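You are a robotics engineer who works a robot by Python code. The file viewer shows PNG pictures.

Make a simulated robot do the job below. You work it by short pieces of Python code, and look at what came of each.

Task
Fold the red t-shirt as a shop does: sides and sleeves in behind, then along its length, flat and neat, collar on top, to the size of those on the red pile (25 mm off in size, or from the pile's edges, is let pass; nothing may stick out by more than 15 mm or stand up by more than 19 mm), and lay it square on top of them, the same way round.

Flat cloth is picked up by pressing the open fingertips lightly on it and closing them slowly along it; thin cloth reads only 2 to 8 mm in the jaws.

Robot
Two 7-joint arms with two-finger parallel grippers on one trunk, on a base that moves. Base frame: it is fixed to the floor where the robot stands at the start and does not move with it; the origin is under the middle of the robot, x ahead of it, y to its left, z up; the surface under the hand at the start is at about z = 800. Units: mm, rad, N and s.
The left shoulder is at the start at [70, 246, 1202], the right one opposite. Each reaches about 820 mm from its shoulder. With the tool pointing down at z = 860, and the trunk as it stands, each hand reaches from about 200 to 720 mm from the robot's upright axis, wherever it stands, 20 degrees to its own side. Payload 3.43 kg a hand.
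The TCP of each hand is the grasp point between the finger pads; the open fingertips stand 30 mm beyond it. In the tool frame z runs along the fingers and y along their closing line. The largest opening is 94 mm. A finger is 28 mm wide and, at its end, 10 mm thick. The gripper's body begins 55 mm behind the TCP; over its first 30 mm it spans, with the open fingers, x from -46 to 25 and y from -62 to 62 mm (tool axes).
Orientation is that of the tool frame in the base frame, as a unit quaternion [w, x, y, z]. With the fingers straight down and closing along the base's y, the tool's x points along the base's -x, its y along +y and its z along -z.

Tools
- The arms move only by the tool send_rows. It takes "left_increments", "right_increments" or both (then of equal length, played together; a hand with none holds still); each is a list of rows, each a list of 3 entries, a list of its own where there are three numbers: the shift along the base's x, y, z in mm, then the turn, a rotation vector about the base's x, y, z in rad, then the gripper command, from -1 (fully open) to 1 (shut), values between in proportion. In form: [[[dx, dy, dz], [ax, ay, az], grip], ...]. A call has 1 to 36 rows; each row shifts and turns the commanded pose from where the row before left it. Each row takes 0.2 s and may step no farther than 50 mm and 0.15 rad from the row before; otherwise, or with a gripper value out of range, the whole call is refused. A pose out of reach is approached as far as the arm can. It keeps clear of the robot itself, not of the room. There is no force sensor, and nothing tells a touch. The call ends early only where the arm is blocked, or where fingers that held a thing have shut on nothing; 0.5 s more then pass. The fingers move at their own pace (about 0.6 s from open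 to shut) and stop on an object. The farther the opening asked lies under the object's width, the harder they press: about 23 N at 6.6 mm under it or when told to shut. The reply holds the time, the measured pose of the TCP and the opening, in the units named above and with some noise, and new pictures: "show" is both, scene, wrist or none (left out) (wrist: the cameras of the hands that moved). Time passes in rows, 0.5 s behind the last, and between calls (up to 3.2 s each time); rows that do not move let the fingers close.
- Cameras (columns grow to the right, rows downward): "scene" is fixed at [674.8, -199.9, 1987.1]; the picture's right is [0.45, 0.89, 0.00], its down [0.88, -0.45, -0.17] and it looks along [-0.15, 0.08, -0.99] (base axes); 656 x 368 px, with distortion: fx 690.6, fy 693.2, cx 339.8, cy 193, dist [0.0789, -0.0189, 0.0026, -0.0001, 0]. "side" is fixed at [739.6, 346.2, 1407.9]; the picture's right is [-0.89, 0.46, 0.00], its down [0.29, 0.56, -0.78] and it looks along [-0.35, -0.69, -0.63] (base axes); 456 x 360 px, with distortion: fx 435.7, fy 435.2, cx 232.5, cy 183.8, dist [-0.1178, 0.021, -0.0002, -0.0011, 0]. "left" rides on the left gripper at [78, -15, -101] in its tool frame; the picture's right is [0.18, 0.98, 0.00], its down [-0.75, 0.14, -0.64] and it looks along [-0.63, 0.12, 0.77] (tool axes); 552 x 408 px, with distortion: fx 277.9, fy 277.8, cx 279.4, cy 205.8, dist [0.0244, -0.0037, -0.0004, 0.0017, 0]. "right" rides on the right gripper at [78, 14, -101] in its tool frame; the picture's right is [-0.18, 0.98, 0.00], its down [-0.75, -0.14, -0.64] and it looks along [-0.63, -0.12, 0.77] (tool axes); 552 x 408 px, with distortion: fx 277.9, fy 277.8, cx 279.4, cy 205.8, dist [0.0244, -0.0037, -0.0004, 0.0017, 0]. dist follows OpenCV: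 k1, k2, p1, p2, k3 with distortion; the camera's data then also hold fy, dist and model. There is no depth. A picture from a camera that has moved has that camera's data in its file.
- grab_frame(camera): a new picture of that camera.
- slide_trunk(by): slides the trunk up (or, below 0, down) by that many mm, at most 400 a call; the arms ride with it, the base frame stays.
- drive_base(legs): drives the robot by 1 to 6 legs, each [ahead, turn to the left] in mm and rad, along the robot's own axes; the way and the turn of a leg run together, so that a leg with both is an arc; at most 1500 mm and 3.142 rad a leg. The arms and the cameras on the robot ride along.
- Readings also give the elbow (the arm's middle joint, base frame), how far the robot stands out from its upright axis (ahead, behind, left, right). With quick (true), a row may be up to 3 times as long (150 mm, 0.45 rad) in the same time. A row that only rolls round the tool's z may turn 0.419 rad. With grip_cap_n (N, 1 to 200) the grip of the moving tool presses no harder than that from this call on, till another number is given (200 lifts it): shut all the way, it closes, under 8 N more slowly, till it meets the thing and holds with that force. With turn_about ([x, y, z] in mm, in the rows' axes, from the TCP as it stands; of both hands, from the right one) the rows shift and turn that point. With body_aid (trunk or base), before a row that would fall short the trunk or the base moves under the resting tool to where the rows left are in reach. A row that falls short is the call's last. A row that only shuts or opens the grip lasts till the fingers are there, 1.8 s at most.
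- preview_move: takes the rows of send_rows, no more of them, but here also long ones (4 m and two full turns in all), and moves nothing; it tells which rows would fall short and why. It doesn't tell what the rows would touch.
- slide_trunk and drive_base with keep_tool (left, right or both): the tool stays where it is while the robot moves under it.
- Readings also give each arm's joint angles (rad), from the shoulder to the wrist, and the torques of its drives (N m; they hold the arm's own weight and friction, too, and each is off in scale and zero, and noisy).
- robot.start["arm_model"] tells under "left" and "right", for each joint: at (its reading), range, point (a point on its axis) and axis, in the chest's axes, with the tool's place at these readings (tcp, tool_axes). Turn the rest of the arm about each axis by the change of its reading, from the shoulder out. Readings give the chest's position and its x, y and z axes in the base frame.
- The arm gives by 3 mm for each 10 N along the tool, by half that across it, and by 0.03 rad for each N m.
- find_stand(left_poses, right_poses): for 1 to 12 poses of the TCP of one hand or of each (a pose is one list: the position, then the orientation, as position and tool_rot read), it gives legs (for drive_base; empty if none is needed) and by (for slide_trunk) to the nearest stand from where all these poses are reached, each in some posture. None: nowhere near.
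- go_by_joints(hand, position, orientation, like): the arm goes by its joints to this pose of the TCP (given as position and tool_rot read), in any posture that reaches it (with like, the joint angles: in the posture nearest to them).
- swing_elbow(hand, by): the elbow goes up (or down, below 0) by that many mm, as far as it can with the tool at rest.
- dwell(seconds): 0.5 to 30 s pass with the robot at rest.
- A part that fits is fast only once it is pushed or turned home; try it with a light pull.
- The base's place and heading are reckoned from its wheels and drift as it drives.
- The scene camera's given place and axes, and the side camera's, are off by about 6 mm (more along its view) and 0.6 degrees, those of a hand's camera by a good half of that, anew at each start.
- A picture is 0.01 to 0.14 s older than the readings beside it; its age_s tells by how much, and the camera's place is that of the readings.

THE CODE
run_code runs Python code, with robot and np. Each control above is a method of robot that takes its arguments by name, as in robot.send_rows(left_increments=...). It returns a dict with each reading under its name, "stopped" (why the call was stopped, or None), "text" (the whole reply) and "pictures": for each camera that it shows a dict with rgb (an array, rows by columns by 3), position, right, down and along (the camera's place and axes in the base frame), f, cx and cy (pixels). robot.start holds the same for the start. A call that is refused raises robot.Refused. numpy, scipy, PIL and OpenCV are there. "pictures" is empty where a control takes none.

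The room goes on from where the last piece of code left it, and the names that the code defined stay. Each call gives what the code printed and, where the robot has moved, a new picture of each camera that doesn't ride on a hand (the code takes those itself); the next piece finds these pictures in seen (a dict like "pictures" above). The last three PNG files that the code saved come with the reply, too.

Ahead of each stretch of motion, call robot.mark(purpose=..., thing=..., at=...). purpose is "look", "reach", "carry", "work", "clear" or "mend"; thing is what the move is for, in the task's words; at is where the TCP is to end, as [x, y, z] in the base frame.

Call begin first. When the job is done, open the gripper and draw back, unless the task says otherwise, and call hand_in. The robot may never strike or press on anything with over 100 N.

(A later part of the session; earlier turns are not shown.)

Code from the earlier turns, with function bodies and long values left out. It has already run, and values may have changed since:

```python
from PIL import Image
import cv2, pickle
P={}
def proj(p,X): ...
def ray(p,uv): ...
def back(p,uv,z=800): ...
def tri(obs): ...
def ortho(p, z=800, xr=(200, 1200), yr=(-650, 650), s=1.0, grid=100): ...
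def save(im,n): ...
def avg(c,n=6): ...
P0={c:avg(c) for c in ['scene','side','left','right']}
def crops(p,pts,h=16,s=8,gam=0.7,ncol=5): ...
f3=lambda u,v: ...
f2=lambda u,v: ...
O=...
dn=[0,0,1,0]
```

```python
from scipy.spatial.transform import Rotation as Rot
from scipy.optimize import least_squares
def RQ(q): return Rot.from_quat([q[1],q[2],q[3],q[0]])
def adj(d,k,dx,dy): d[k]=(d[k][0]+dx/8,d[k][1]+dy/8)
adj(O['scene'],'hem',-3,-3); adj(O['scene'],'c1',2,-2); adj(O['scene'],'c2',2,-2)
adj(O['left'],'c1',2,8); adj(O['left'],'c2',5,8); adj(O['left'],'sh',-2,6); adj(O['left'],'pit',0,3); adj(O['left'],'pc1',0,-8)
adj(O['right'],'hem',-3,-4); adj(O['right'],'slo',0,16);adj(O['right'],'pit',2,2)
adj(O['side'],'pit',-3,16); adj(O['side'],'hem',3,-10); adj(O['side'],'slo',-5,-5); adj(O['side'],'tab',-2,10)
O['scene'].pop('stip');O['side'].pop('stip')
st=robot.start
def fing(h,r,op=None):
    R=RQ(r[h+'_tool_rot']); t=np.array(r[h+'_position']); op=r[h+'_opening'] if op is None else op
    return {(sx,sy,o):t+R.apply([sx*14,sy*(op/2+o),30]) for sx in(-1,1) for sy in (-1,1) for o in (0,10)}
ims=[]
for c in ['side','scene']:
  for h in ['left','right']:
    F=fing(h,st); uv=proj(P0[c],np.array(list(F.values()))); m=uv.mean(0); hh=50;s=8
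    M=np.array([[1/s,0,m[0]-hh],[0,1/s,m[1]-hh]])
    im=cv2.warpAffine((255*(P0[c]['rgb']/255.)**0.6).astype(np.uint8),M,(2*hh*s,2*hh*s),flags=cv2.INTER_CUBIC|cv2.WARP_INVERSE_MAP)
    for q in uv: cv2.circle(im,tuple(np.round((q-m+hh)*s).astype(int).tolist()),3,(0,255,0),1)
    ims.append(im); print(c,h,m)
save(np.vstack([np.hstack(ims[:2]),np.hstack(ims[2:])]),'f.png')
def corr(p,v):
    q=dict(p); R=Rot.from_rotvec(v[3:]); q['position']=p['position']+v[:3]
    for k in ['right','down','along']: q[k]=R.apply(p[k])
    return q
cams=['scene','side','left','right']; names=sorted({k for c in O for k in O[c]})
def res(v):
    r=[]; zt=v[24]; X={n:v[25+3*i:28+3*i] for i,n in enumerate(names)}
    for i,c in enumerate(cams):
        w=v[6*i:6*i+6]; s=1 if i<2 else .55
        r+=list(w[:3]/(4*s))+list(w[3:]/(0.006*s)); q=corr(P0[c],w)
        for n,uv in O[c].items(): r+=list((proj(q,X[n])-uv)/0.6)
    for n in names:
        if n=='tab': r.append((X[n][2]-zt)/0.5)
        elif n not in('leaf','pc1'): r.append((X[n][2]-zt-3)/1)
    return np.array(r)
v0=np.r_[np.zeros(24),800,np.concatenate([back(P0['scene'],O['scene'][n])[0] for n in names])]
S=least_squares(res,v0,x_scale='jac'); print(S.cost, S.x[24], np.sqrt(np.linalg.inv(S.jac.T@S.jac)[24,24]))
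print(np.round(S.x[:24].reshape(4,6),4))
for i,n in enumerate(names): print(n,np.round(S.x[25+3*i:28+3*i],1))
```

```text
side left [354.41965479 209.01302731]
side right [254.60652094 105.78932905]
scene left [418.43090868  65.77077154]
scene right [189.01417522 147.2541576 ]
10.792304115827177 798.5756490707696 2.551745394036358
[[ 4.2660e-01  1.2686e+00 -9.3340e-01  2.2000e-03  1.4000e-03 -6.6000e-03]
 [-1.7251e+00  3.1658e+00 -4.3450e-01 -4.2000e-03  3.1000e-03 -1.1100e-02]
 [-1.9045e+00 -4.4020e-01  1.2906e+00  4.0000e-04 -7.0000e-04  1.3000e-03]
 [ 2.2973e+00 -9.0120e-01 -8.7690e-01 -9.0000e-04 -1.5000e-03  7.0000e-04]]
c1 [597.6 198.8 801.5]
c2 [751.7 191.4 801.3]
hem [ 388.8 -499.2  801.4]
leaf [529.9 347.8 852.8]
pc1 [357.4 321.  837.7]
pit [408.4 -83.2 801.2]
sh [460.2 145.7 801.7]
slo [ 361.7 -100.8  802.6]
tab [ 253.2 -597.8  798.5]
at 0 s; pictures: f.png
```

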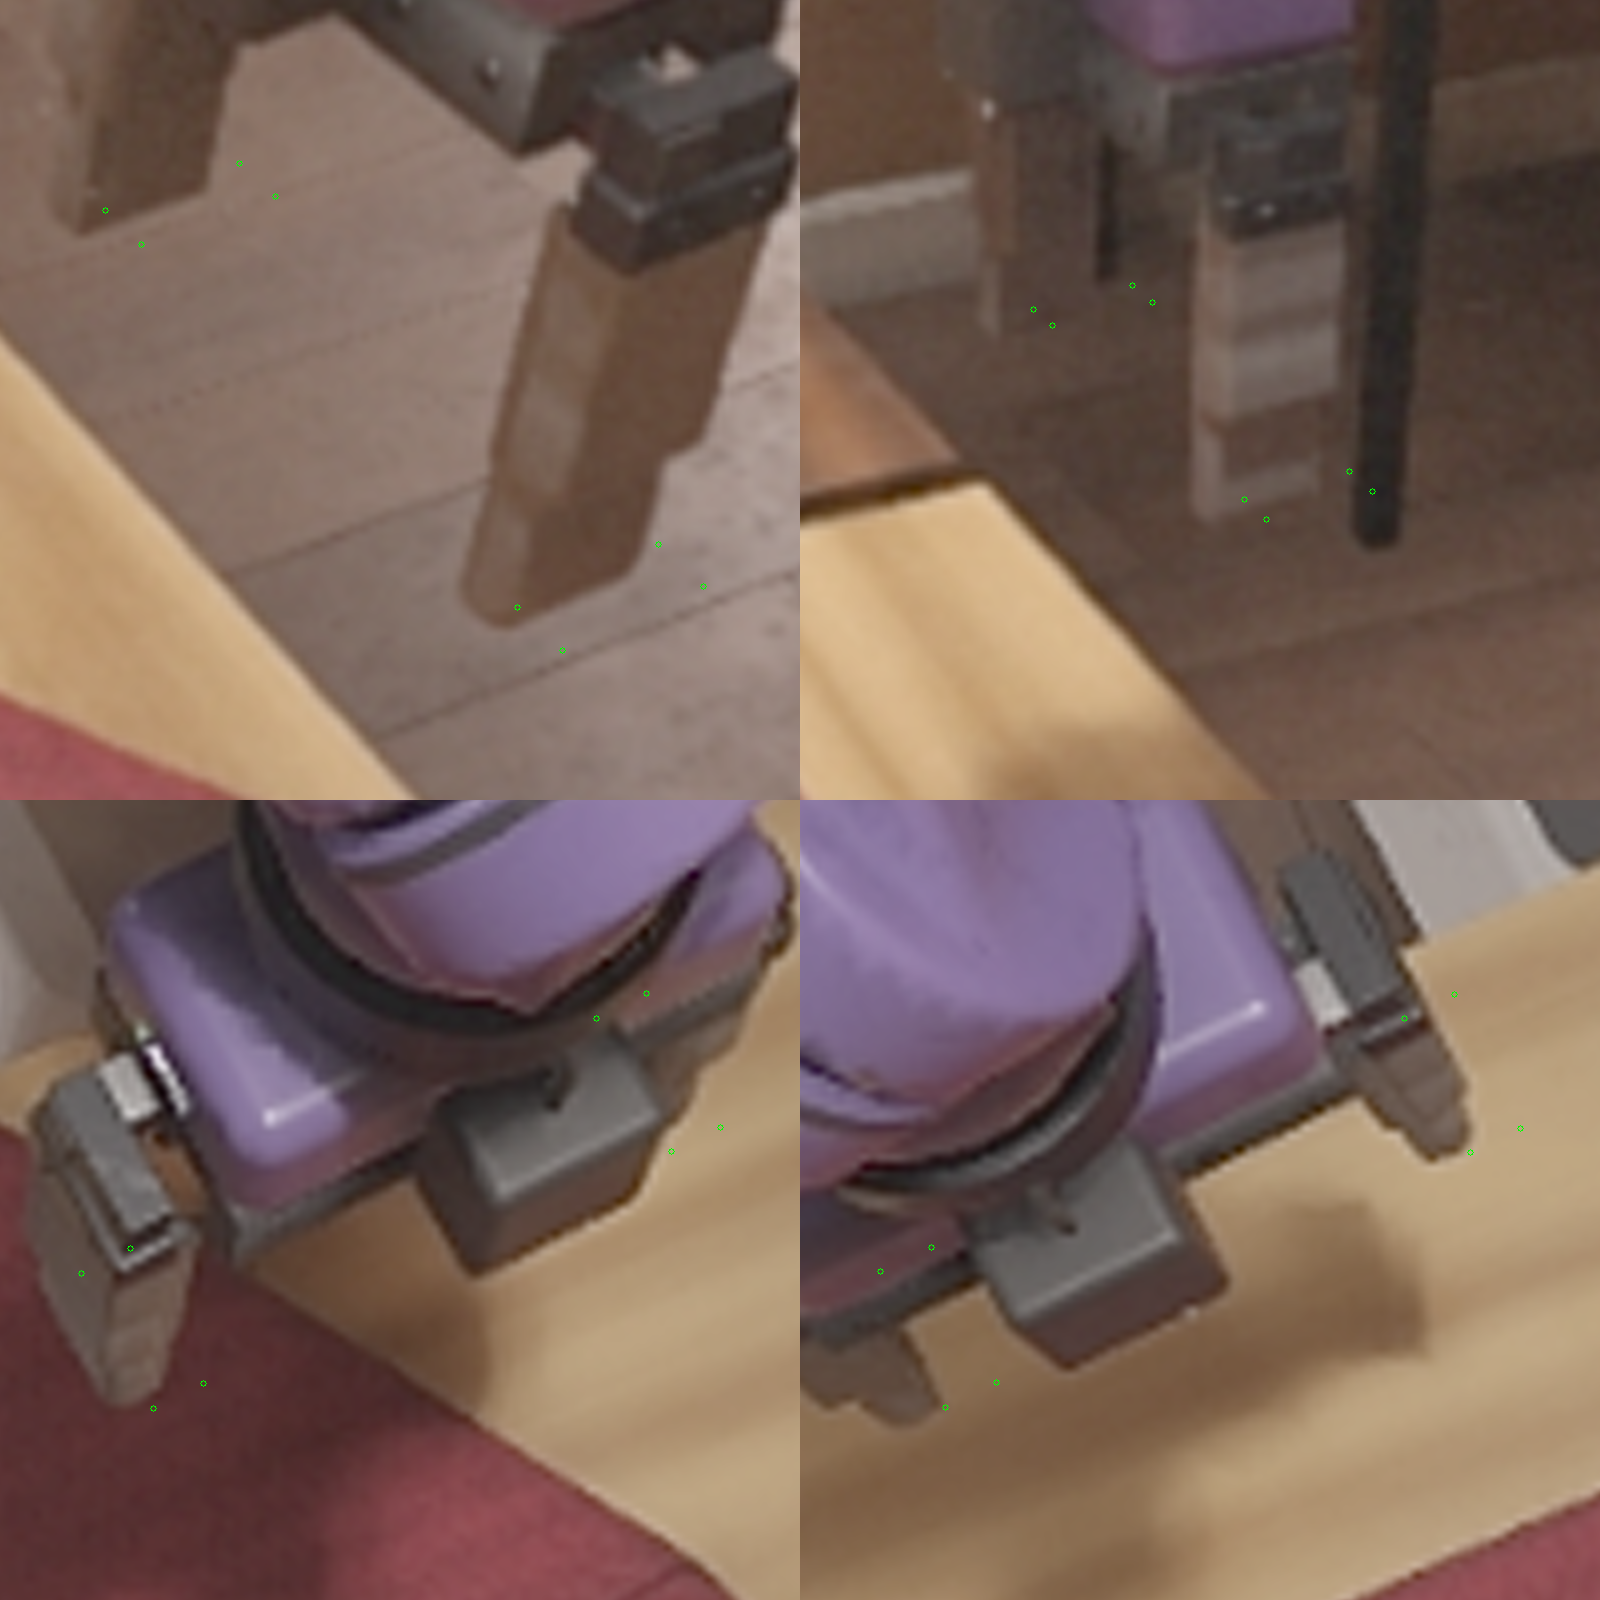

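```python
FO=[]
def addf(c,h,key,dx,dy):
    X=fing(h,st)[key]; FO.append((c,X,proj(P0[c],X)+np.array([dx,dy])/8))
addf('side','left',(-1,-1,0),-61,-7);addf('side','left',(1,-1,0),-68,-5);addf('side','left',(-1,1,10),-59,-16);addf('side','left',(1,1,10),-67,-11)
addf('side','right',(-1,1,10),-54,5);addf('side','right',(1,1,10),-57,2);addf('side','right',(-1,-1,0),-57,13)
addf('scene','left',(-1,-1,10),-38,2);addf('scene','left',(-1,-1,0),-43,7)
addf('scene','right',(-1,1,0),-40,13);addf('scene','right',(-1,1,10),-46,15);addf('scene','right',(-1,-1,10),-50,25);addf('scene','right',(-1,-1,0),-52,28)
def res2(v):
    r=list(res(v))
    for c,X,uv in FO:
        i=cams.index(c); r+=list((proj(corr(P0[c],v[6*i:6*i+6]),X)-uv)/1.0)
    return np.array(r)
S=least_squares(res2,S.x,x_scale='jac'); print(S.cost, S.x[24], np.sqrt(np.linalg.inv(S.jac.T@S.jac)[24,24]))
print(np.round(S.x[:24].reshape(4,6),4))
PT={n:S.x[25+3*i:28+3*i] for i,n in enumerate(names)}
for n in PT: print(n,np.round(PT[n],1))
CV={c:S.x[6*i:6*i+6].copy() for i,c in enumerate(cams)}
Rdown=RQ([0,0,1,0])
def fix(c,p):
    if c in('scene','side'): return corr(p,CV[c])
    # hand cameras: carry the correction along with the camera
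    B0=np.array([P0[c][k] for k in['right','down','along']]).T; B=np.array([p[k] for k in['right','down','along']]).T
    T=B@np.linalg.inv(B0); return corr(p,np.r_[T@CV[c][:3],T@CV[c][3:]])
C0={c:fix(c,P0[c]) for c in cams}
def br(im,g=0.7): return (255*(im/255.)**g).astype(np.uint8)
save(br(np.hstack([ortho(C0[c],z=848,xr=(280,800),yr=(180,600),s=2,grid=50) for c in['scene','left']])),'pile.png')
save(br(ortho(C0['left'],z=800,xr=(300,1150),yr=(-600,800),s=1)),'l.png')
```

```text
15.934290915389912 799.0723138788068 1.7199090389912082
[[ 2.1011e+00  3.0376e+00 -4.2942e+00  3.1000e-03  2.5000e-03 -7.6000e-03]
 [-2.7231e+00  5.2129e+00 -1.0460e-01 -4.5000e-03  3.0000e-04 -1.2000e-02]
 [-8.1480e-01  1.0981e+00  6.5740e-01  1.7000e-03 -1.4000e-03  9.0000e-04]
 [ 3.2409e+00  1.1073e+00 -1.1135e+00  1.2000e-03 -2.2000e-03  1.0000e-03]]
c1 [598.5 200.4 802. ]
c2 [752.3 192.9 801.8]
hem [ 389.7 -495.5  802.1]
leaf [531.2 349.3 853. ]
pc1 [358.9 323.1 837.2]
pit [409.4 -80.7 801.8]
sh [461.4 147.5 802.1]
slo [362.8 -98.1 802.9]
tab [ 254.4 -593.4  799. ]
at 0 s; pictures: pile.png, l.png
```

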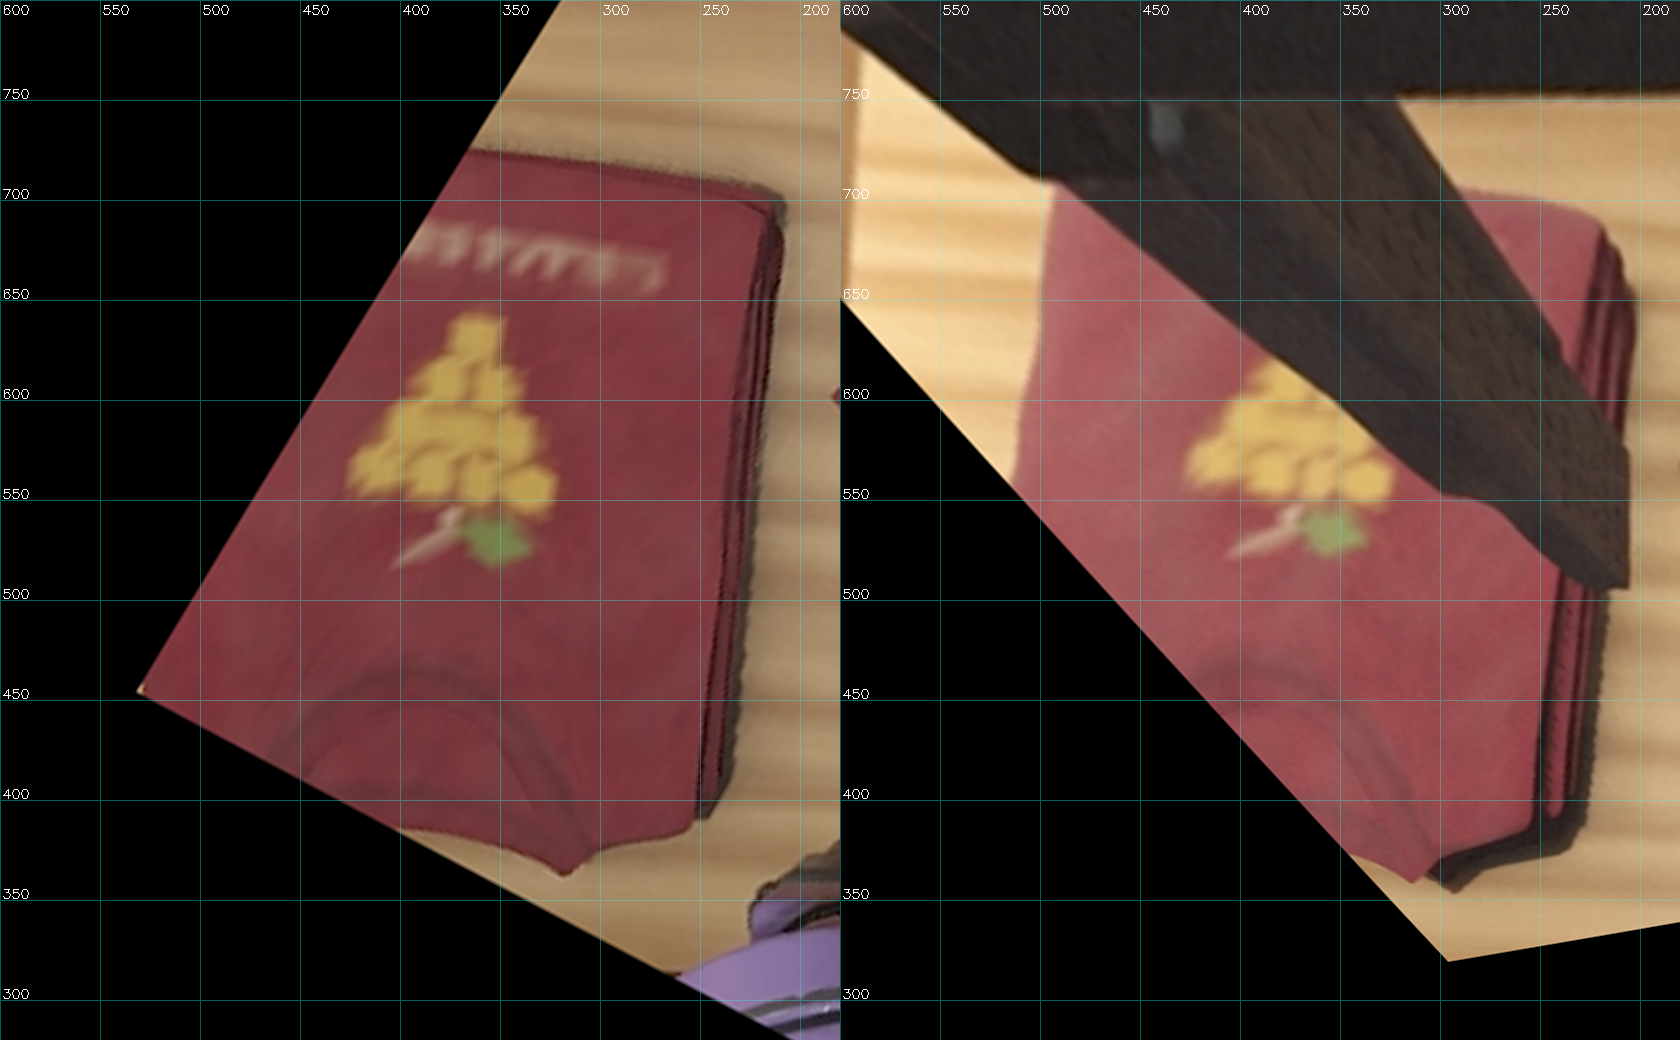

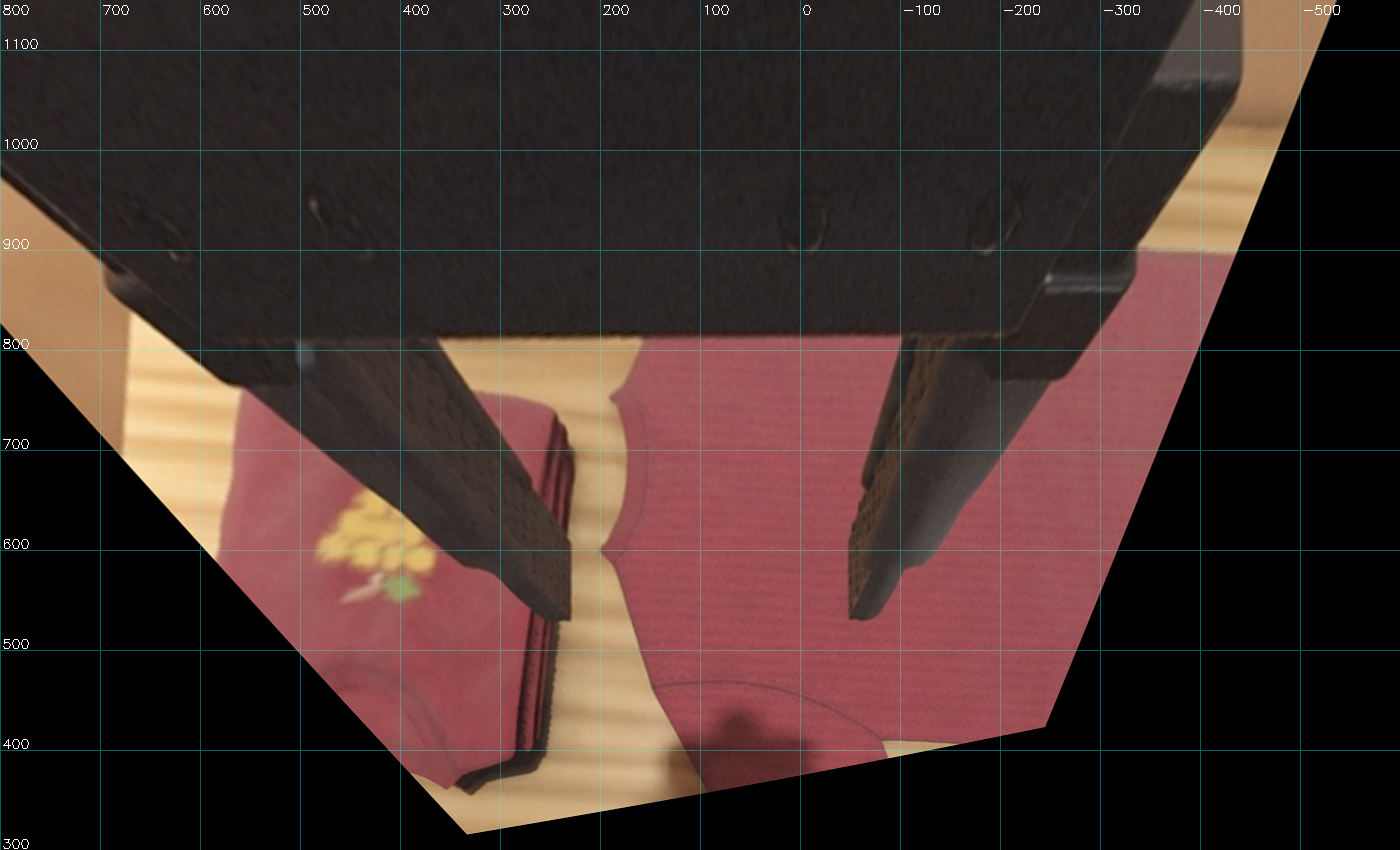

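```python
import shutil
for z in [100,150,200,250,300,400]:
    print(z,np.round(back(C0['scene'],[f3(712,148),f3(960,25),f3(652,35),f3(578,190),f3(645,345),f3(1105,100),f3(625,160)],z)[:,:2]).tolist())
for z in [500,600,700,800,900]:
    print(z,np.round(back(C0['side'],[f3(1338,505),f3(1195,910)],z)[:,:2]).tolist())
for z in [900,950,1000,1050,1100]:
    print(z,np.round(back(C0['side'],[f3(1215,295),f3(1367,392),f3(1270,240),f3(1367,295)],z)[:,:2]).tolist())
save(cv2.resize(br(P0['scene']['rgb'][:130,170:400],0.45),None,fx=6,fy=6,interpolation=cv2.INTER_CUBIC),'col.png')
r=robot.preview_move(left_increments=[[[-105,-40,-243],[0,0,0],0]],right_increments=[[[30,-190,-206],[0,0,0],0]]); print(r['text'])
```

```text
100 [[-115.0, -114.0], [-116.0, 152.0], [-242.0, -115.0], [-135.0, -245.0], [30.0, -255.0], [15.0, 241.0], [-141.0, -193.0]]
150 [[-94.0, -116.0], [-95.0, 143.0], [-218.0, -117.0], [-113.0, -244.0], [47.0, -253.0], [32.0, 229.0], [-120.0, -193.0]]
200 [[-73.0, -118.0], [-74.0, 134.0], [-193.0, -120.0], [-92.0, -242.0], [65.0, -252.0], [50.0, 218.0], [-98.0, -193.0]]
250 [[-52.0, -121.0], [-53.0, 124.0], [-169.0, -122.0], [-70.0, -241.0], [82.0, -250.0], [67.0, 206.0], [-76.0, -193.0]]
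300 [[-30.0, -123.0], [-32.0, 115.0], [-145.0, -124.0], [-49.0, -240.0], [99.0, -249.0], [85.0, 194.0], [-54.0, -193.0]]
400 [[12.0, -127.0], [10.0, 97.0], [-96.0, -128.0], [-5.0, -237.0], [133.0, -246.0], [120.0, 171.0], [-11.0, -193.0]]
500 [[-509.0, -370.0], [66.0, -26.0]]
600 [[-371.0, -291.0], [140.0, 15.0]]
700 [[-234.0, -211.0], [214.0, 57.0]]
800 [[-97.0, -132.0], [287.0, 99.0]]
900 [[40.0, -52.0], [361.0, 140.0]]
900 [[-108.0, -312.0], [-99.0, -142.0], [-239.0, -368.0], [-233.0, -252.0]]
950 [[-25.0, -246.0], [-17.0, -94.0], [-142.0, -298.0], [-138.0, -192.0]]
1000 [[59.0, -181.0], [66.0, -45.0], [-46.0, -227.0], [-42.0, -133.0]]
1050 [[142.0, -116.0], [148.0, 4.0], [50.0, -156.0], [53.0, -74.0]]
1100 [[225.0, -50.0], [230.0, 52.0], [146.0, -85.0], [149.0, -14.0]]
every row is in reach
at 0 s; pictures: scene, side, col.png
```

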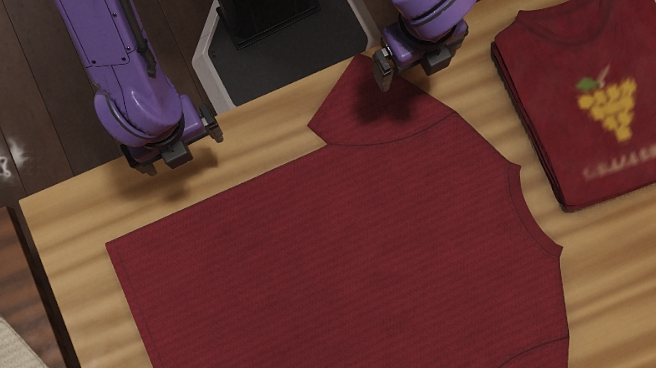

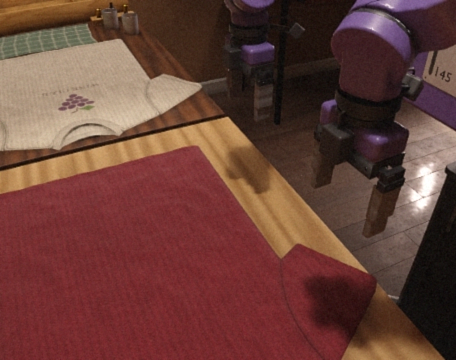

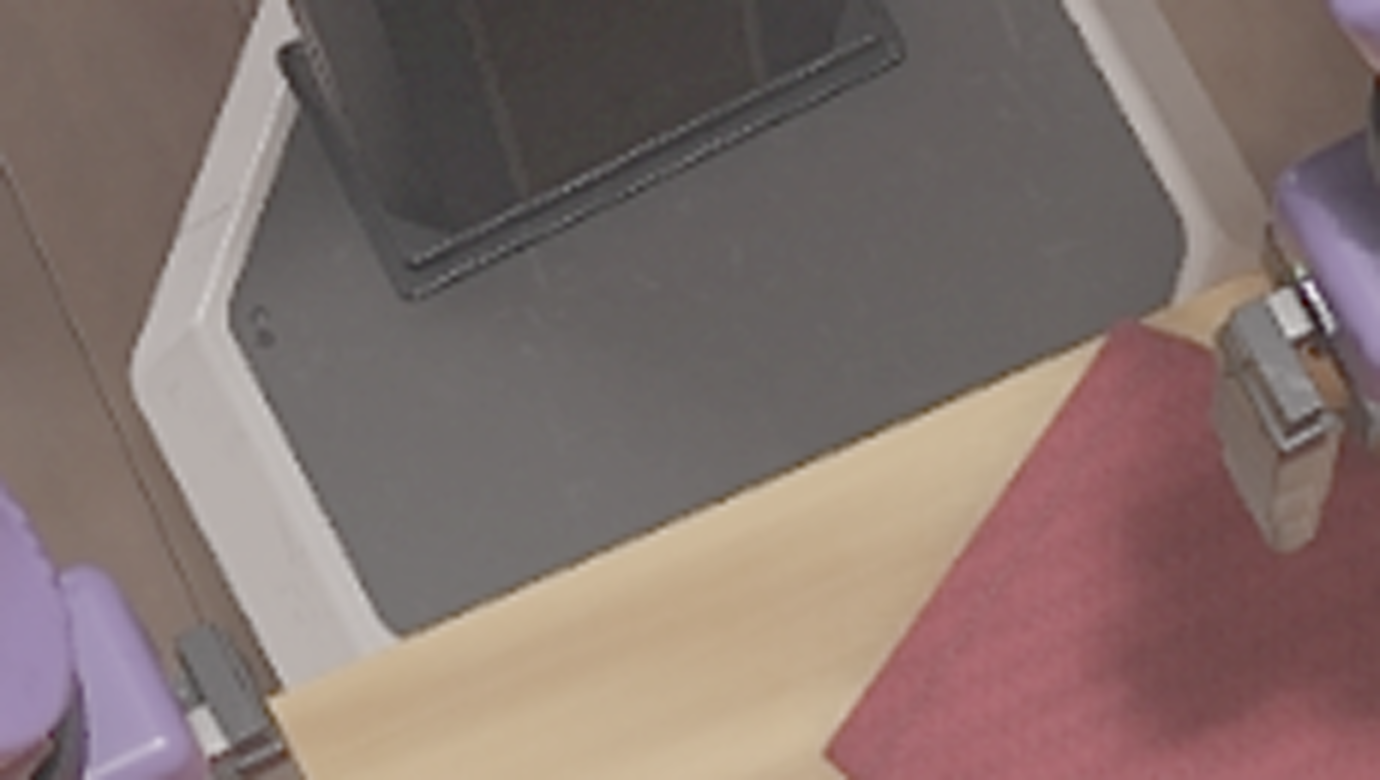

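```python
def stand_xy(legs):
    x=y=h=0
    for a,t in legs:
        if abs(t)<1e-6: x+=a*np.cos(h); y+=a*np.sin(h)
        else: x+=a/t*(np.sin(h+t)-np.sin(h)); y-=a/t*(np.cos(h+t)-np.cos(h))
        h+=t
    return np.round([x,y,h],2)
for nm,L in [('back',[-900,200,1000]),('back2',[-1200,200,1000]),('left',[100,1400,1000]),('fwd',[1000,200,1000]),('fwd2',[1050,200,1000]),('fwd3',[1100,200,1000]),('leg',[950,-450,900]),('leg2',[950,800,900])]:
    r=robot.find_stand(left_poses=[L+dn]); print(nm,r['legs'],r['by'], stand_xy(r['legs']) if r['legs'] else None)
AM=robot.start['arm_model']
def fk(h,q):
    m=AM[h]; R=np.eye(3); t=np.zeros(3); pts=[];axs=[]
    for i in range(7):
        a=np.array(m['axis'][i]);a/=np.linalg.norm(a); p=np.array(m['point'][i])
        pts.append(R@p+t); axs.append(R@a)
        Ri=Rot.from_rotvec(a*(q[i]-m['at'][i])).as_matrix()
        t=R@(p-Ri@p)+t; R=R@Ri
    return R@np.array(m['tcp'])+t, R@np.array(m['tool_axes']).T, np.array(pts), np.array(axs)
print(fk('left',st['left_joint angles'])[:2])
```

```text
back [[-525.0, 0.0]] 0.0 [-525.    0.    0.]
back2 [[-750.0, 0.0], [0.0, 0.262]] 0.0 [-7.5e+02  0.0e+00  2.6e-01]
left [[0.0, -1.571], [-675.0, 0.0], [0.0, 1.571]] 0.0 [1.40e-01 6.75e+02 0.00e+00]
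fwd [[300.0, 0.0], [0.0, -0.262]] 0.0 [ 3.0e+02  0.0e+00 -2.6e-01]
fwd2 [[0.0, 0.909], [855.1, 0.0], [0.0, -2.48]] 0.0 [525.49 674.58  -1.57]
fwd3 [[0.0, 0.845], [903.1, 0.0], [0.0, -2.416]] 0.0 [599.42 675.49  -1.57]
leg [[0.0, -1.211], [640.8, 0.0], [0.0, 0.688]] -100.0 [ 2.2562e+02 -5.9977e+02 -5.2000e-01]
leg2 [[0.0, 1.107], [670.8, 0.0], [0.0, -1.63]] 0.0 [ 3.0008e+02  5.9994e+02 -5.2000e-01]
(array([ 419.79240726,   55.73538827, -129.37031824]), array([[-9.99999591e-01,  1.41768605e-03, -1.00904879e-03],
       [ 1.41817515e-03,  9.99999119e-01, -2.05909432e-04],
       [ 1.00865589e-03, -2.06639668e-04, -1.00000047e+00]]))
at 0 s; pictures: scene, side
```

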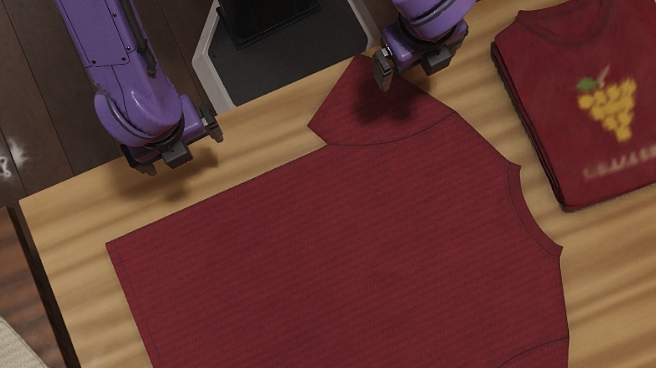

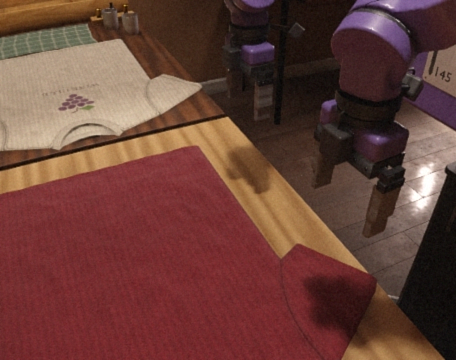

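```python
ZT=799.0; TIP=30.0
H0=np.array([642.0,-507.5]); A0=-0.0474
U=np.array([np.cos(A0),np.sin(A0)]); V=np.array([-np.sin(A0),np.cos(A0)])
def uv2(u,v): return H0+u*U+v*V
def Rz(a): return Rot.from_rotvec([0,0,a])
def ori(yaw,pitch=0,roll=0):
    # yaw about z; pitch>0: fingers lean away from the camera side (about the closing line); roll: about the finger-width line
    return Rz(yaw)*Rot.from_rotvec([0,-pitch,0])*Rot.from_rotvec([roll,0,0])*Rdown
def g(op): return float(np.clip(1-op/47.,-1,1))
def pose(tip,R,op):
    return (np.array(tip,float)-R.apply([0,0,TIP]),R,op)
CMD={}; LAST=[st]
def sync(r,ops=None):
    for h in('left','right'):
        op=CMD[h][2] if h in CMD else 94.
        CMD[h]=(np.array(r[h+'_position'],float),RQ(r[h+'_tool_rot']),op)
sync(st)
def rows(start,seq):
    out=[];p,R,_=start
    for q,S_,op in seq:
        out.append([(q-p).tolist(),(S_*R.inv()).as_rotvec().tolist(),g(op)]); p,R=q,S_
    return out
from scipy.interpolate import PchipInterpolator, CubicSpline
def ease(t,k=0.25):
    t=np.asarray(t,float); v=1/(1-k)
    return np.where(t<k,v*t*t/(2*k),np.where(t>1-k,1-v*(1-t)**2/(2*k),v*(t-k/2)))
def path(keys,n,ts=None,k=0.25):
    ts=np.linspace(0,1,len(keys)) if ts is None else np.array(ts,float)
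    R0=keys[0][1]
    A=np.array([np.r_[p,(R*R0.inv()).as_rotvec(),op] for p,R,op in keys])
    B=PchipInterpolator(ts,A)(ease(np.arange(1,n+1)/n,k) if k else np.arange(1,n+1)/n)
    return [(b[:3],Rot.from_rotvec(b[3:6])*R0,float(b[6])) for b in B]
def mx(rw): return round(max(np.linalg.norm(r[0]) for r in rw),1),round(max(np.linalg.norm(r[1]) for r in rw),3)
def report(r):
    print('t',r['clock'],'stopped',r['stopped'],'base',r['robot x, y, heading'],'chest',r['chest position'])
    for h in('left','right'):
        print(h,r[h+'_position'],'err',np.round(np.array(r[h+'_position'])-CMD[h][0],1),'roterr',np.round((RQ(r[h+'_tool_rot'])*CMD[h][1].inv()).as_rotvec(),3),'open',r[h+'_opening'],'q',r[h+'_joint angles'],'tau',r[h+'_joint torques'],'elb',r[h+'_elbow'])
def args(L,R):
    a={}
    if L: a['left_increments']=rows(CMD['left'],L)
    if R: a['right_increments']=rows(CMD['right'],R)
    return a
def prev(L=None,R=None):
    a=args(L,R); print({k:mx(v) for k,v in a.items()},robot.preview_move(**a)['text'])
def go(L=None,R=None,**kw):
    r=robot.send_rows(**args(L,R),**kw)
    if L: CMD['left']=L[-1]
    if R: CMD['right']=R[-1]
    LAST.append(r); report(r)
    if r['stopped']: print(r['text'])
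    return r
def tostand(seq,stand,dz=0):
    # poses for a robot at `stand`, expressed for the robot as it stands now
    b=LAST[-1]['robot x, y, heading']; c=LAST[-1]['chest position']; T=Rz(b[2]-stand[2])
    return [(T.apply(p-np.array([stand[0],stand[1],dz]))+np.array([c[0],c[1],0]),T*R,op) for p,R,op in seq]
YL=A0; YR=A0+np.pi/2
def tp(u,v,h): return np.r_[uv2(u,v),ZT+h]
L1=[pose(tp(-348,505,h),ori(YL),45) for h in(90,0)]+[pose(tp(u,505,h),ori(YL),0) for u,h in[(-280,100),(-140,200),(-30,120),(68,10)]]
R1=[pose(tp(-226,22,h),ori(YR),42) for h in(90,0)]+[pose(tp(u,22,h),ori(YR),0) for u,h in[(-200,20),(-140,70),(-100,40),(-40,10)]]
print([np.round(p[0]) for p in L1],[np.round(p[0]) for p in R1])
for S1 in [(0,0,0),(70,-28,-0.38),(80,-40,-0.3),(90,-60,-0.3),(110,-100,-0.2),(110,-200,-0.05)]:
    print(S1); prev(tostand(L1,S1),tostand(R1,S1))
```

```text
[array([318.,  13., 919.]), array([318.,  13., 829.]), array([386.,  10., 929.]), array([ 526.,    4., 1029.]), array([636.,  -2., 949.]), array([734.,  -6., 839.])] [array([ 417., -475.,  919.]), array([ 417., -475.,  829.]), array([ 443., -476.,  849.]), array([ 503., -479.,  899.]), array([ 543., -481.,  869.]), array([ 603., -484.,  839.])]
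(0, 0, 0)
{'left_increments': (np.float64(188.5), np.float64(0.047)), 'right_increments': (np.float64(224.6), np.float64(1.523))} left hand would fall short: row 6 (row 6: the arm is stretched; short by 138.0 mm and 0.0 rad; no clear posture reaches the last pose from here; it does with the base 200.0 mm ahead and 0.0 to the left; with body_aid the robot looks for a place from which the rows are in reach)
(70, -28, -0.38)
{'left_increments': (np.float64(266.2), np.float64(0.333)), 'right_increments': (np.float64(167.4), np.float64(1.903))} left hand would fall short: row 1, 2, 3 (row 1: joint 4 at its end (1 is at the shoulder); short by 80.0 mm and 0.087 rad; another posture of the arm reaches the last pose; with body_aid the robot looks for a place from which the rows are in reach)
(80, -40, -0.3)
{'left_increments': (np.float64(266.4), np.float64(0.253)), 'right_increments': (np.float64(145.2), np.float64(1.823))} left hand would fall short: row 1, 2, 3 (row 1: joint 4 at its end (1 is at the shoulder); short by 77.0 mm and 0.07 rad; another posture of the arm reaches the last pose; with body_aid the robot looks for a place from which the rows are in reach)
(90, -60, -0.3)
{'left_increments': (np.float64(282.8), np.float64(0.253)), 'right_increments': (np.float64(134.7), np.float64(1.823))} left hand would fall short: row 1, 2, 3, 4 (row 1: joint 4 at its end (1 is at the shoulder); short by 104.0 mm and 0.087 rad; another posture of the arm reaches the last pose; with body_aid the robot looks for a place from which the rows are in reach)
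(110, -100, -0.2)
{'left_increments': (np.float64(299.1), np.float64(0.153)), 'right_increments': (np.float64(117.6), np.float64(1.723))} left hand would fall short: row 1, 2, 3, 4 (row 1: joint 4 at its end (1 is at the shoulder); short by 126.0 mm and 0.07 rad; another posture of the arm reaches the last pose; with body_aid the robot looks for a place from which the rows are in reach)
(110, -200, -0.05)
{'left_increments': (np.float64(317.8), np.float64(0.003)), 'right_increments': (np.float64(128.8), np.float64(1.573))} left hand would fall short: row 1, 2, 3, 4 (row 1: joint 4 at its end (1 is at the shoulder); short by 148.0 mm and 0.0 rad; another posture of the arm reaches the last pose; with body_aid the robot looks for a place from which the rows are in reach)
at 0 s; pictures: scene, side
```

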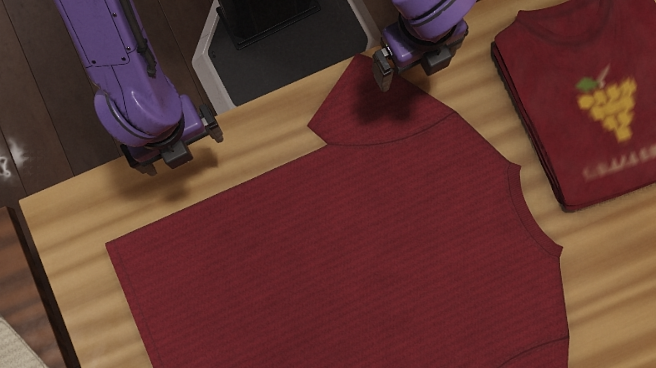

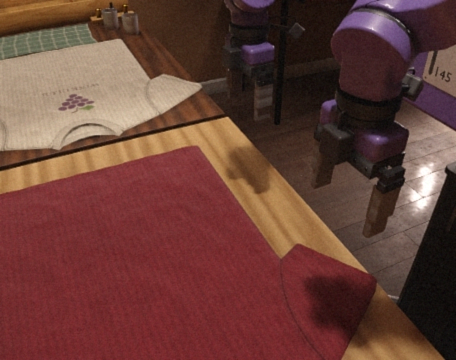

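```python
for q4 in [0.035,0.2,0.4,0.6,0.8,1.0,1.5,2.0,2.3,2.513]:
    q=list(AM['left']['at']); q[3]=q4; t,R,pts,ax=fk('left',q); print(q4,round(np.linalg.norm(pts[5]-pts[1]),1))
def swd(h,p,R,stand,cz=1201.5):
    w=p-R.apply([0,0,190]); s=np.r_[stand[:2],cz]+Rz(stand[2]).apply([70,246.3 if h=='left' else -246.3,0]); return np.linalg.norm(w-s)
best=[]
for x in range(-20,160,20):
  for y in range(-200,41,20):
    for th in np.arange(-0.6,0.21,0.1):
      for cz in (1201.5,1255):
        d=[swd('left',p,R,(x,y,th),cz) for p,R,_ in L1]+[swd('right',p,R,(x,y,th),cz) for p,R,_ in R1]
        best.append((round(min(min(d)-258,612-max(d))),x,y,round(th,1),cz,round(min(d)),round(max(d))))
best.sort(reverse=True); print(*best[:15],sep='\n')
```

```text
0.035 624.8
0.2 626.7
0.4 623.3
0.6 613.7
0.8 598.0
1.0 576.3
1.5 497.9
2.0 388.8
2.3 311.7
2.513 252.9
(27, 140, 40, np.float64(-0.3), 1255, 285, 585)
(24, 140, 20, np.float64(-0.2), 1255, 282, 585)
(20, 120, 40, np.float64(-0.2), 1201.5, 282, 592)
(19, 140, 40, np.float64(-0.2), 1201.5, 277, 576)
(18, 140, 40, np.float64(-0.2), 1255, 299, 594)
(17, 140, 20, np.float64(-0.1), 1201.5, 275, 591)
(13, 120, 20, np.float64(-0.3), 1255, 271, 593)
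(13, 120, 0, np.float64(-0.2), 1255, 271, 593)
(12, 140, 40, np.float64(-0.1), 1201.5, 293, 600)
(12, 140, 0, np.float64(-0.1), 1255, 281, 600)
(12, 100, 40, np.float64(-0.3), 1201.5, 270, 600)
(11, 100, 20, np.float64(-0.2), 1201.5, 271, 601)
(10, 140, 20, np.float64(-0.3), 1255, 268, 577)
(10, 120, 40, np.float64(-0.3), 1255, 288, 602)
(10, 120, 20, np.float64(-0.2), 1255, 287, 602)
at 0 s; pictures: none, as the robot has not moved
```

```python
gl=pose(tp(-348,505,30),ori(YL),48); gr=pose(tp(-225,24,30),ori(YR),42)
L=path([CMD['left'],pose(tp(-340,508,95),ori(YL),58),gl],15,ts=[0,.72,1])
R=path([CMD['right'],pose(tp(-228,40,85),ori(YR-0.3),52),gr],15,ts=[0,.75,1])
prev(L,R)
robot.mark(purpose='reach',thing='red t-shirt: near sleeve and near hem corner',at=gl[0].tolist())
r=go(L,R)
def snap(cs=('left','right'),n=3):
    global W
    W={c:fix(c,avg(c,n)) for c in cs}; return W
def two(name='w.png',gm=0.75):
    save(cv2.resize(br(np.hstack([W['left']['rgb'],W['right']['rgb']]),gm),None,fx=1.8,fy=1.8,interpolation=cv2.INTER_CUBIC),name)
snap(); W1=dict(W); two()
```

```text
{'left_increments': (np.float64(23.6), np.float64(0.008)), 'right_increments': (np.float64(28.6), np.float64(0.155))} every row is in reach
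Traceback (most recent call last):
  File "code10", line 7, in <module>
    r=go(L,R)
  File "code8", line 47, in go
    r=robot.send_rows(**args(L,R),**kw)
Refused: row 5 steps farther than a row can; nothing moved
at 0 s; pictures: scene, side
```

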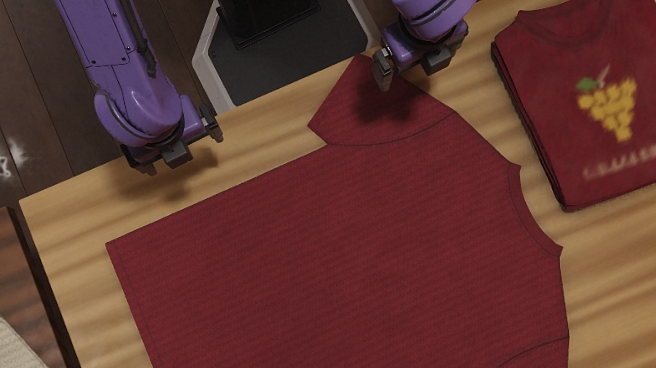

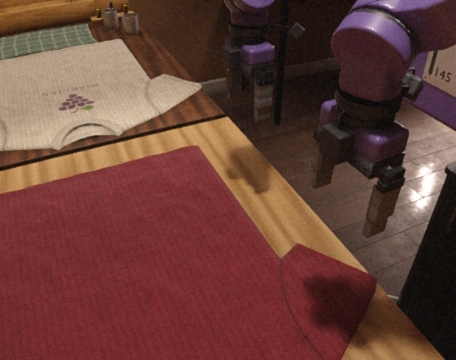

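```python
def snap(cs=('left','right'),n=3):
    global W
    W={c:fix(c,avg(c,n)) for c in cs}; return W
def two(name='w.png',gm=0.75):
    save(cv2.resize(br(np.hstack([W['left']['rgb'],W['right']['rgb']]),gm),None,fx=1.8,fy=1.8,interpolation=cv2.INTER_CUBIC),name)
L=path([CMD['left'],pose(tp(-340,508,95),ori(YL),58),gl],16,ts=[0,.72,1])
R=path([CMD['right'],pose(tp(-228,40,85),ori(YR-0.3),52),gr],16,ts=[0,.75,1])
prev(L,R)
robot.mark(purpose='reach',thing='red t-shirt: near sleeve and near hem corner',at=gl[0].tolist())
r=go(L,R)
snap(); W1=dict(W); two()
```

```text
{'left_increments': (np.float64(22.4), np.float64(0.008)), 'right_increments': (np.float64(27.3), np.float64(0.147))} every row is in reach
t 4.4 stopped None base [0.6, 3.0, -0.0] chest [-0.0, -0.3, 1201.4]
left [318.1, 13.3, 859.0] err [-0.2 -0.1  0. ] roterr [ 0.002 -0.002 -0.001] open 47.9 q [2.215, -0.229, 0.642, 2.066, -1.019, -0.487, 1.758] tau [10.62, 4.93, 3.17, -2.11, 0.0, 0.07, 0.08] elb [307.0, 163.0, 1349.0]
right [417.9, -473.1, 858.9] err [-0.5 -0.2 -0.1] roterr [ 0.001 -0.001  0.002] open 43.9 q [2.365, 0.733, -0.216, 1.772, -0.564, -0.579, -1.429] tau [10.92, -7.01, 3.02, -3.82, 0.03, -0.1, 0.01] elb [239.0, -445.0, 1332.0]
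at 4 s; pictures: scene, side, w.png
```

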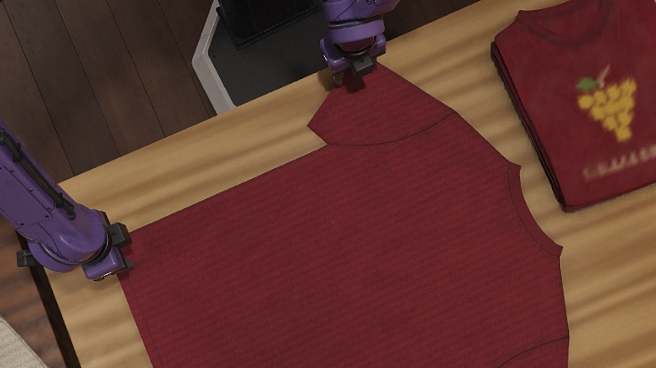

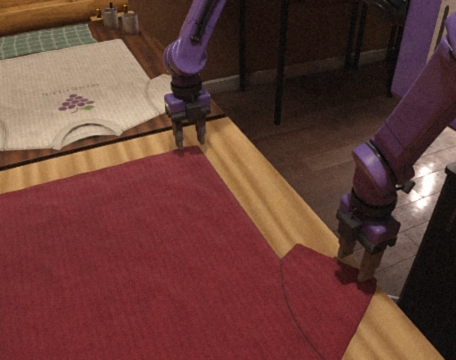

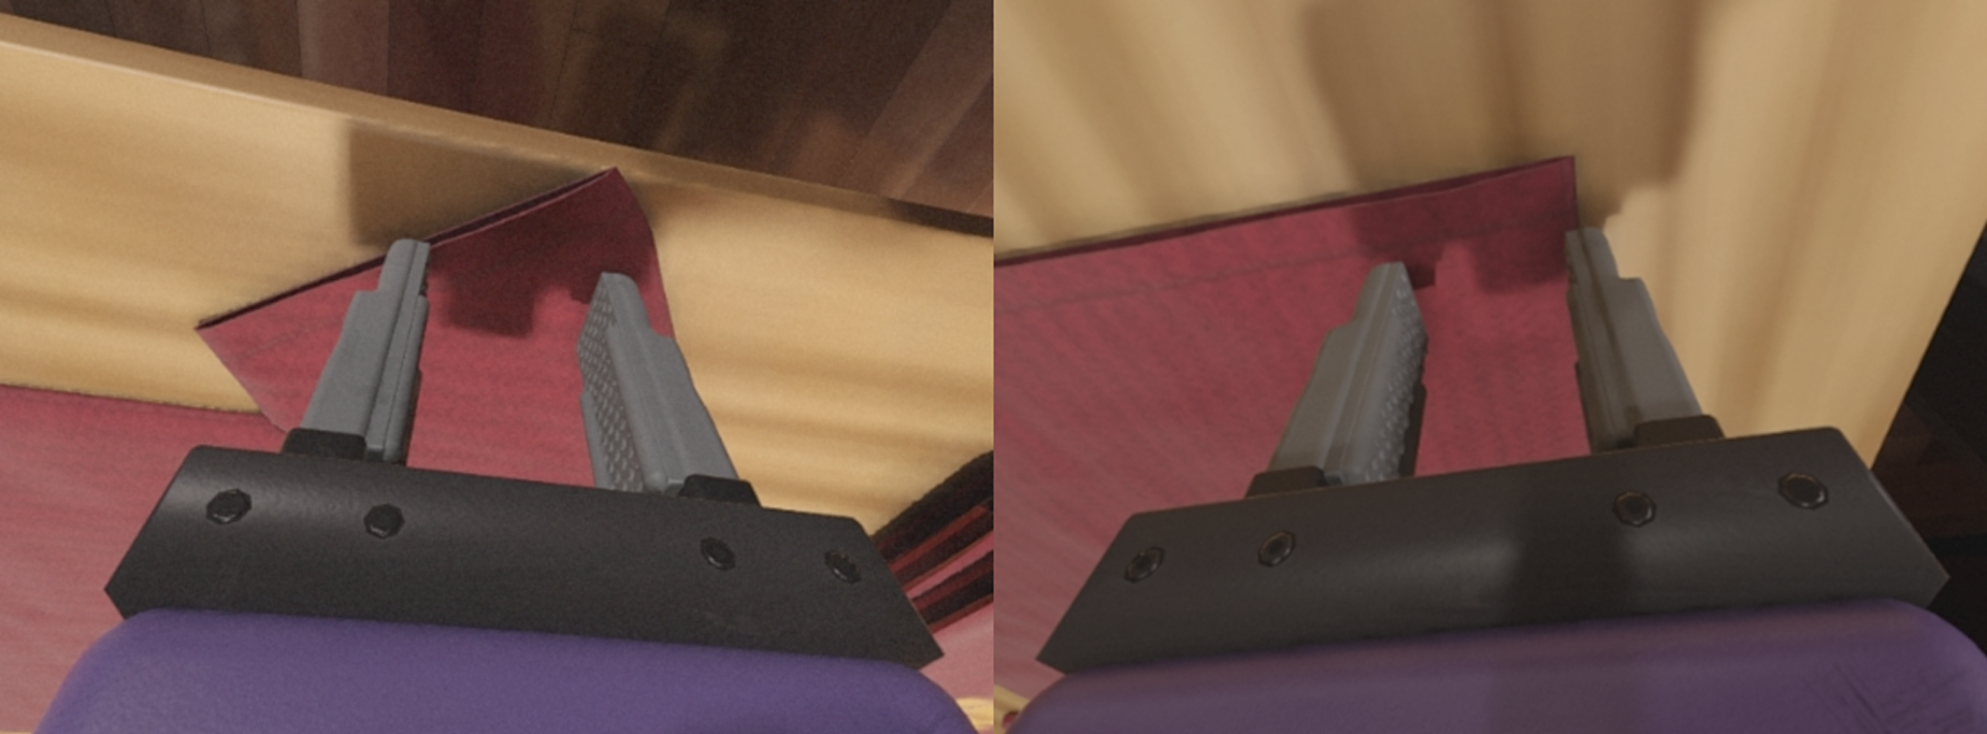

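```python
f18=lambda u,v:((u+.5)/1.8-.5,(v+.5)/1.8-.5)
RAW1={c:avg(c,4) for c in('left','right')}
O1={'left':dict(slo=f18(195,328),pit=f18(264,413)),'right':dict(hem=f18(1575-993.6,155))}
save(np.vstack([crops(RAW1[c],O1[c],ncol=3) for c in O1]),'crops.png')
def handcorr(c,p,w):
    B0=np.array([P0[c][k] for k in['right','down','along']]).T; B=np.array([p[k] for k in['right','down','along']]).T
    T=B@np.linalg.inv(B0); return corr(p,np.r_[T@w[:3],T@w[3:]])
def res3(v):
    r=list(res2(v)); X={n:v[25+3*i:28+3*i] for i,n in enumerate(names)}
    for c in O1:
        i=cams.index(c); q=handcorr(c,RAW1[c],v[6*i:6*i+6])
        for n,uv in O1[c].items(): r+=list((proj(q,X[n])-uv)/1.5)
    return np.array(r)
S3=least_squares(res3,S.x,x_scale='jac'); print(S3.cost, S3.x[24], np.sqrt(np.linalg.inv(S3.jac.T@S3.jac)[24,24]))
print(np.round(S3.x[:24].reshape(4,6),4))
for i,n in enumerate(names): print(n,np.round(S3.x[25+3*i:28+3*i],1))
# finger corners as the hand cameras should see them
ims=[]
for c in('left','right'):
    im=cv2.resize(br(RAW1[c]['rgb']),None,fx=4,fy=4,interpolation=cv2.INTER_CUBIC); i=cams.index(c)
    for q,col in[(RAW1[c],(0,0,255)),(handcorr(c,RAW1[c],S3.x[6*i:6*i+6]),(0,255,0))]:
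        for X in fing(c,LAST[-1]).values():
            cv2.circle(im,tuple(np.round((proj(q,X)+.5)*4-.5).astype(int).tolist()),3,col,1)
    ims.append(im[300:1000,650:1600])
save(np.hstack(ims),'f.png')
```

```text
20.111348423340285 799.0099834487149 1.4468298185030144
[[ 2.7038e+00  4.2078e+00 -4.9975e+00  1.4000e-03  3.4000e-03 -8.6000e-03]
 [-2.6453e+00  4.9538e+00 -5.0100e-01 -5.1000e-03  3.0000e-04 -1.2800e-02]
 [-1.7816e+00 -7.5660e-01 -3.6590e-01  3.9000e-03 -3.3000e-03 -3.0000e-04]
 [ 2.8363e+00 -2.2050e-01 -7.3460e-01  3.0000e-03 -1.5000e-03 -4.0000e-04]]
c1 [598.5 199.2 801.9]
c2 [752.2 191.6 801.8]
hem [ 388.5 -496.2  802. ]
leaf [531.4 348.3 852.6]
pc1 [358.9 322.8 835.9]
pit [409.1 -81.2 801.7]
sh [461.3 146.4 802. ]
slo [362.8 -98.2 802.9]
tab [ 253.5 -593.9  798.9]
at 4 s; pictures: crops.png, f.png
```

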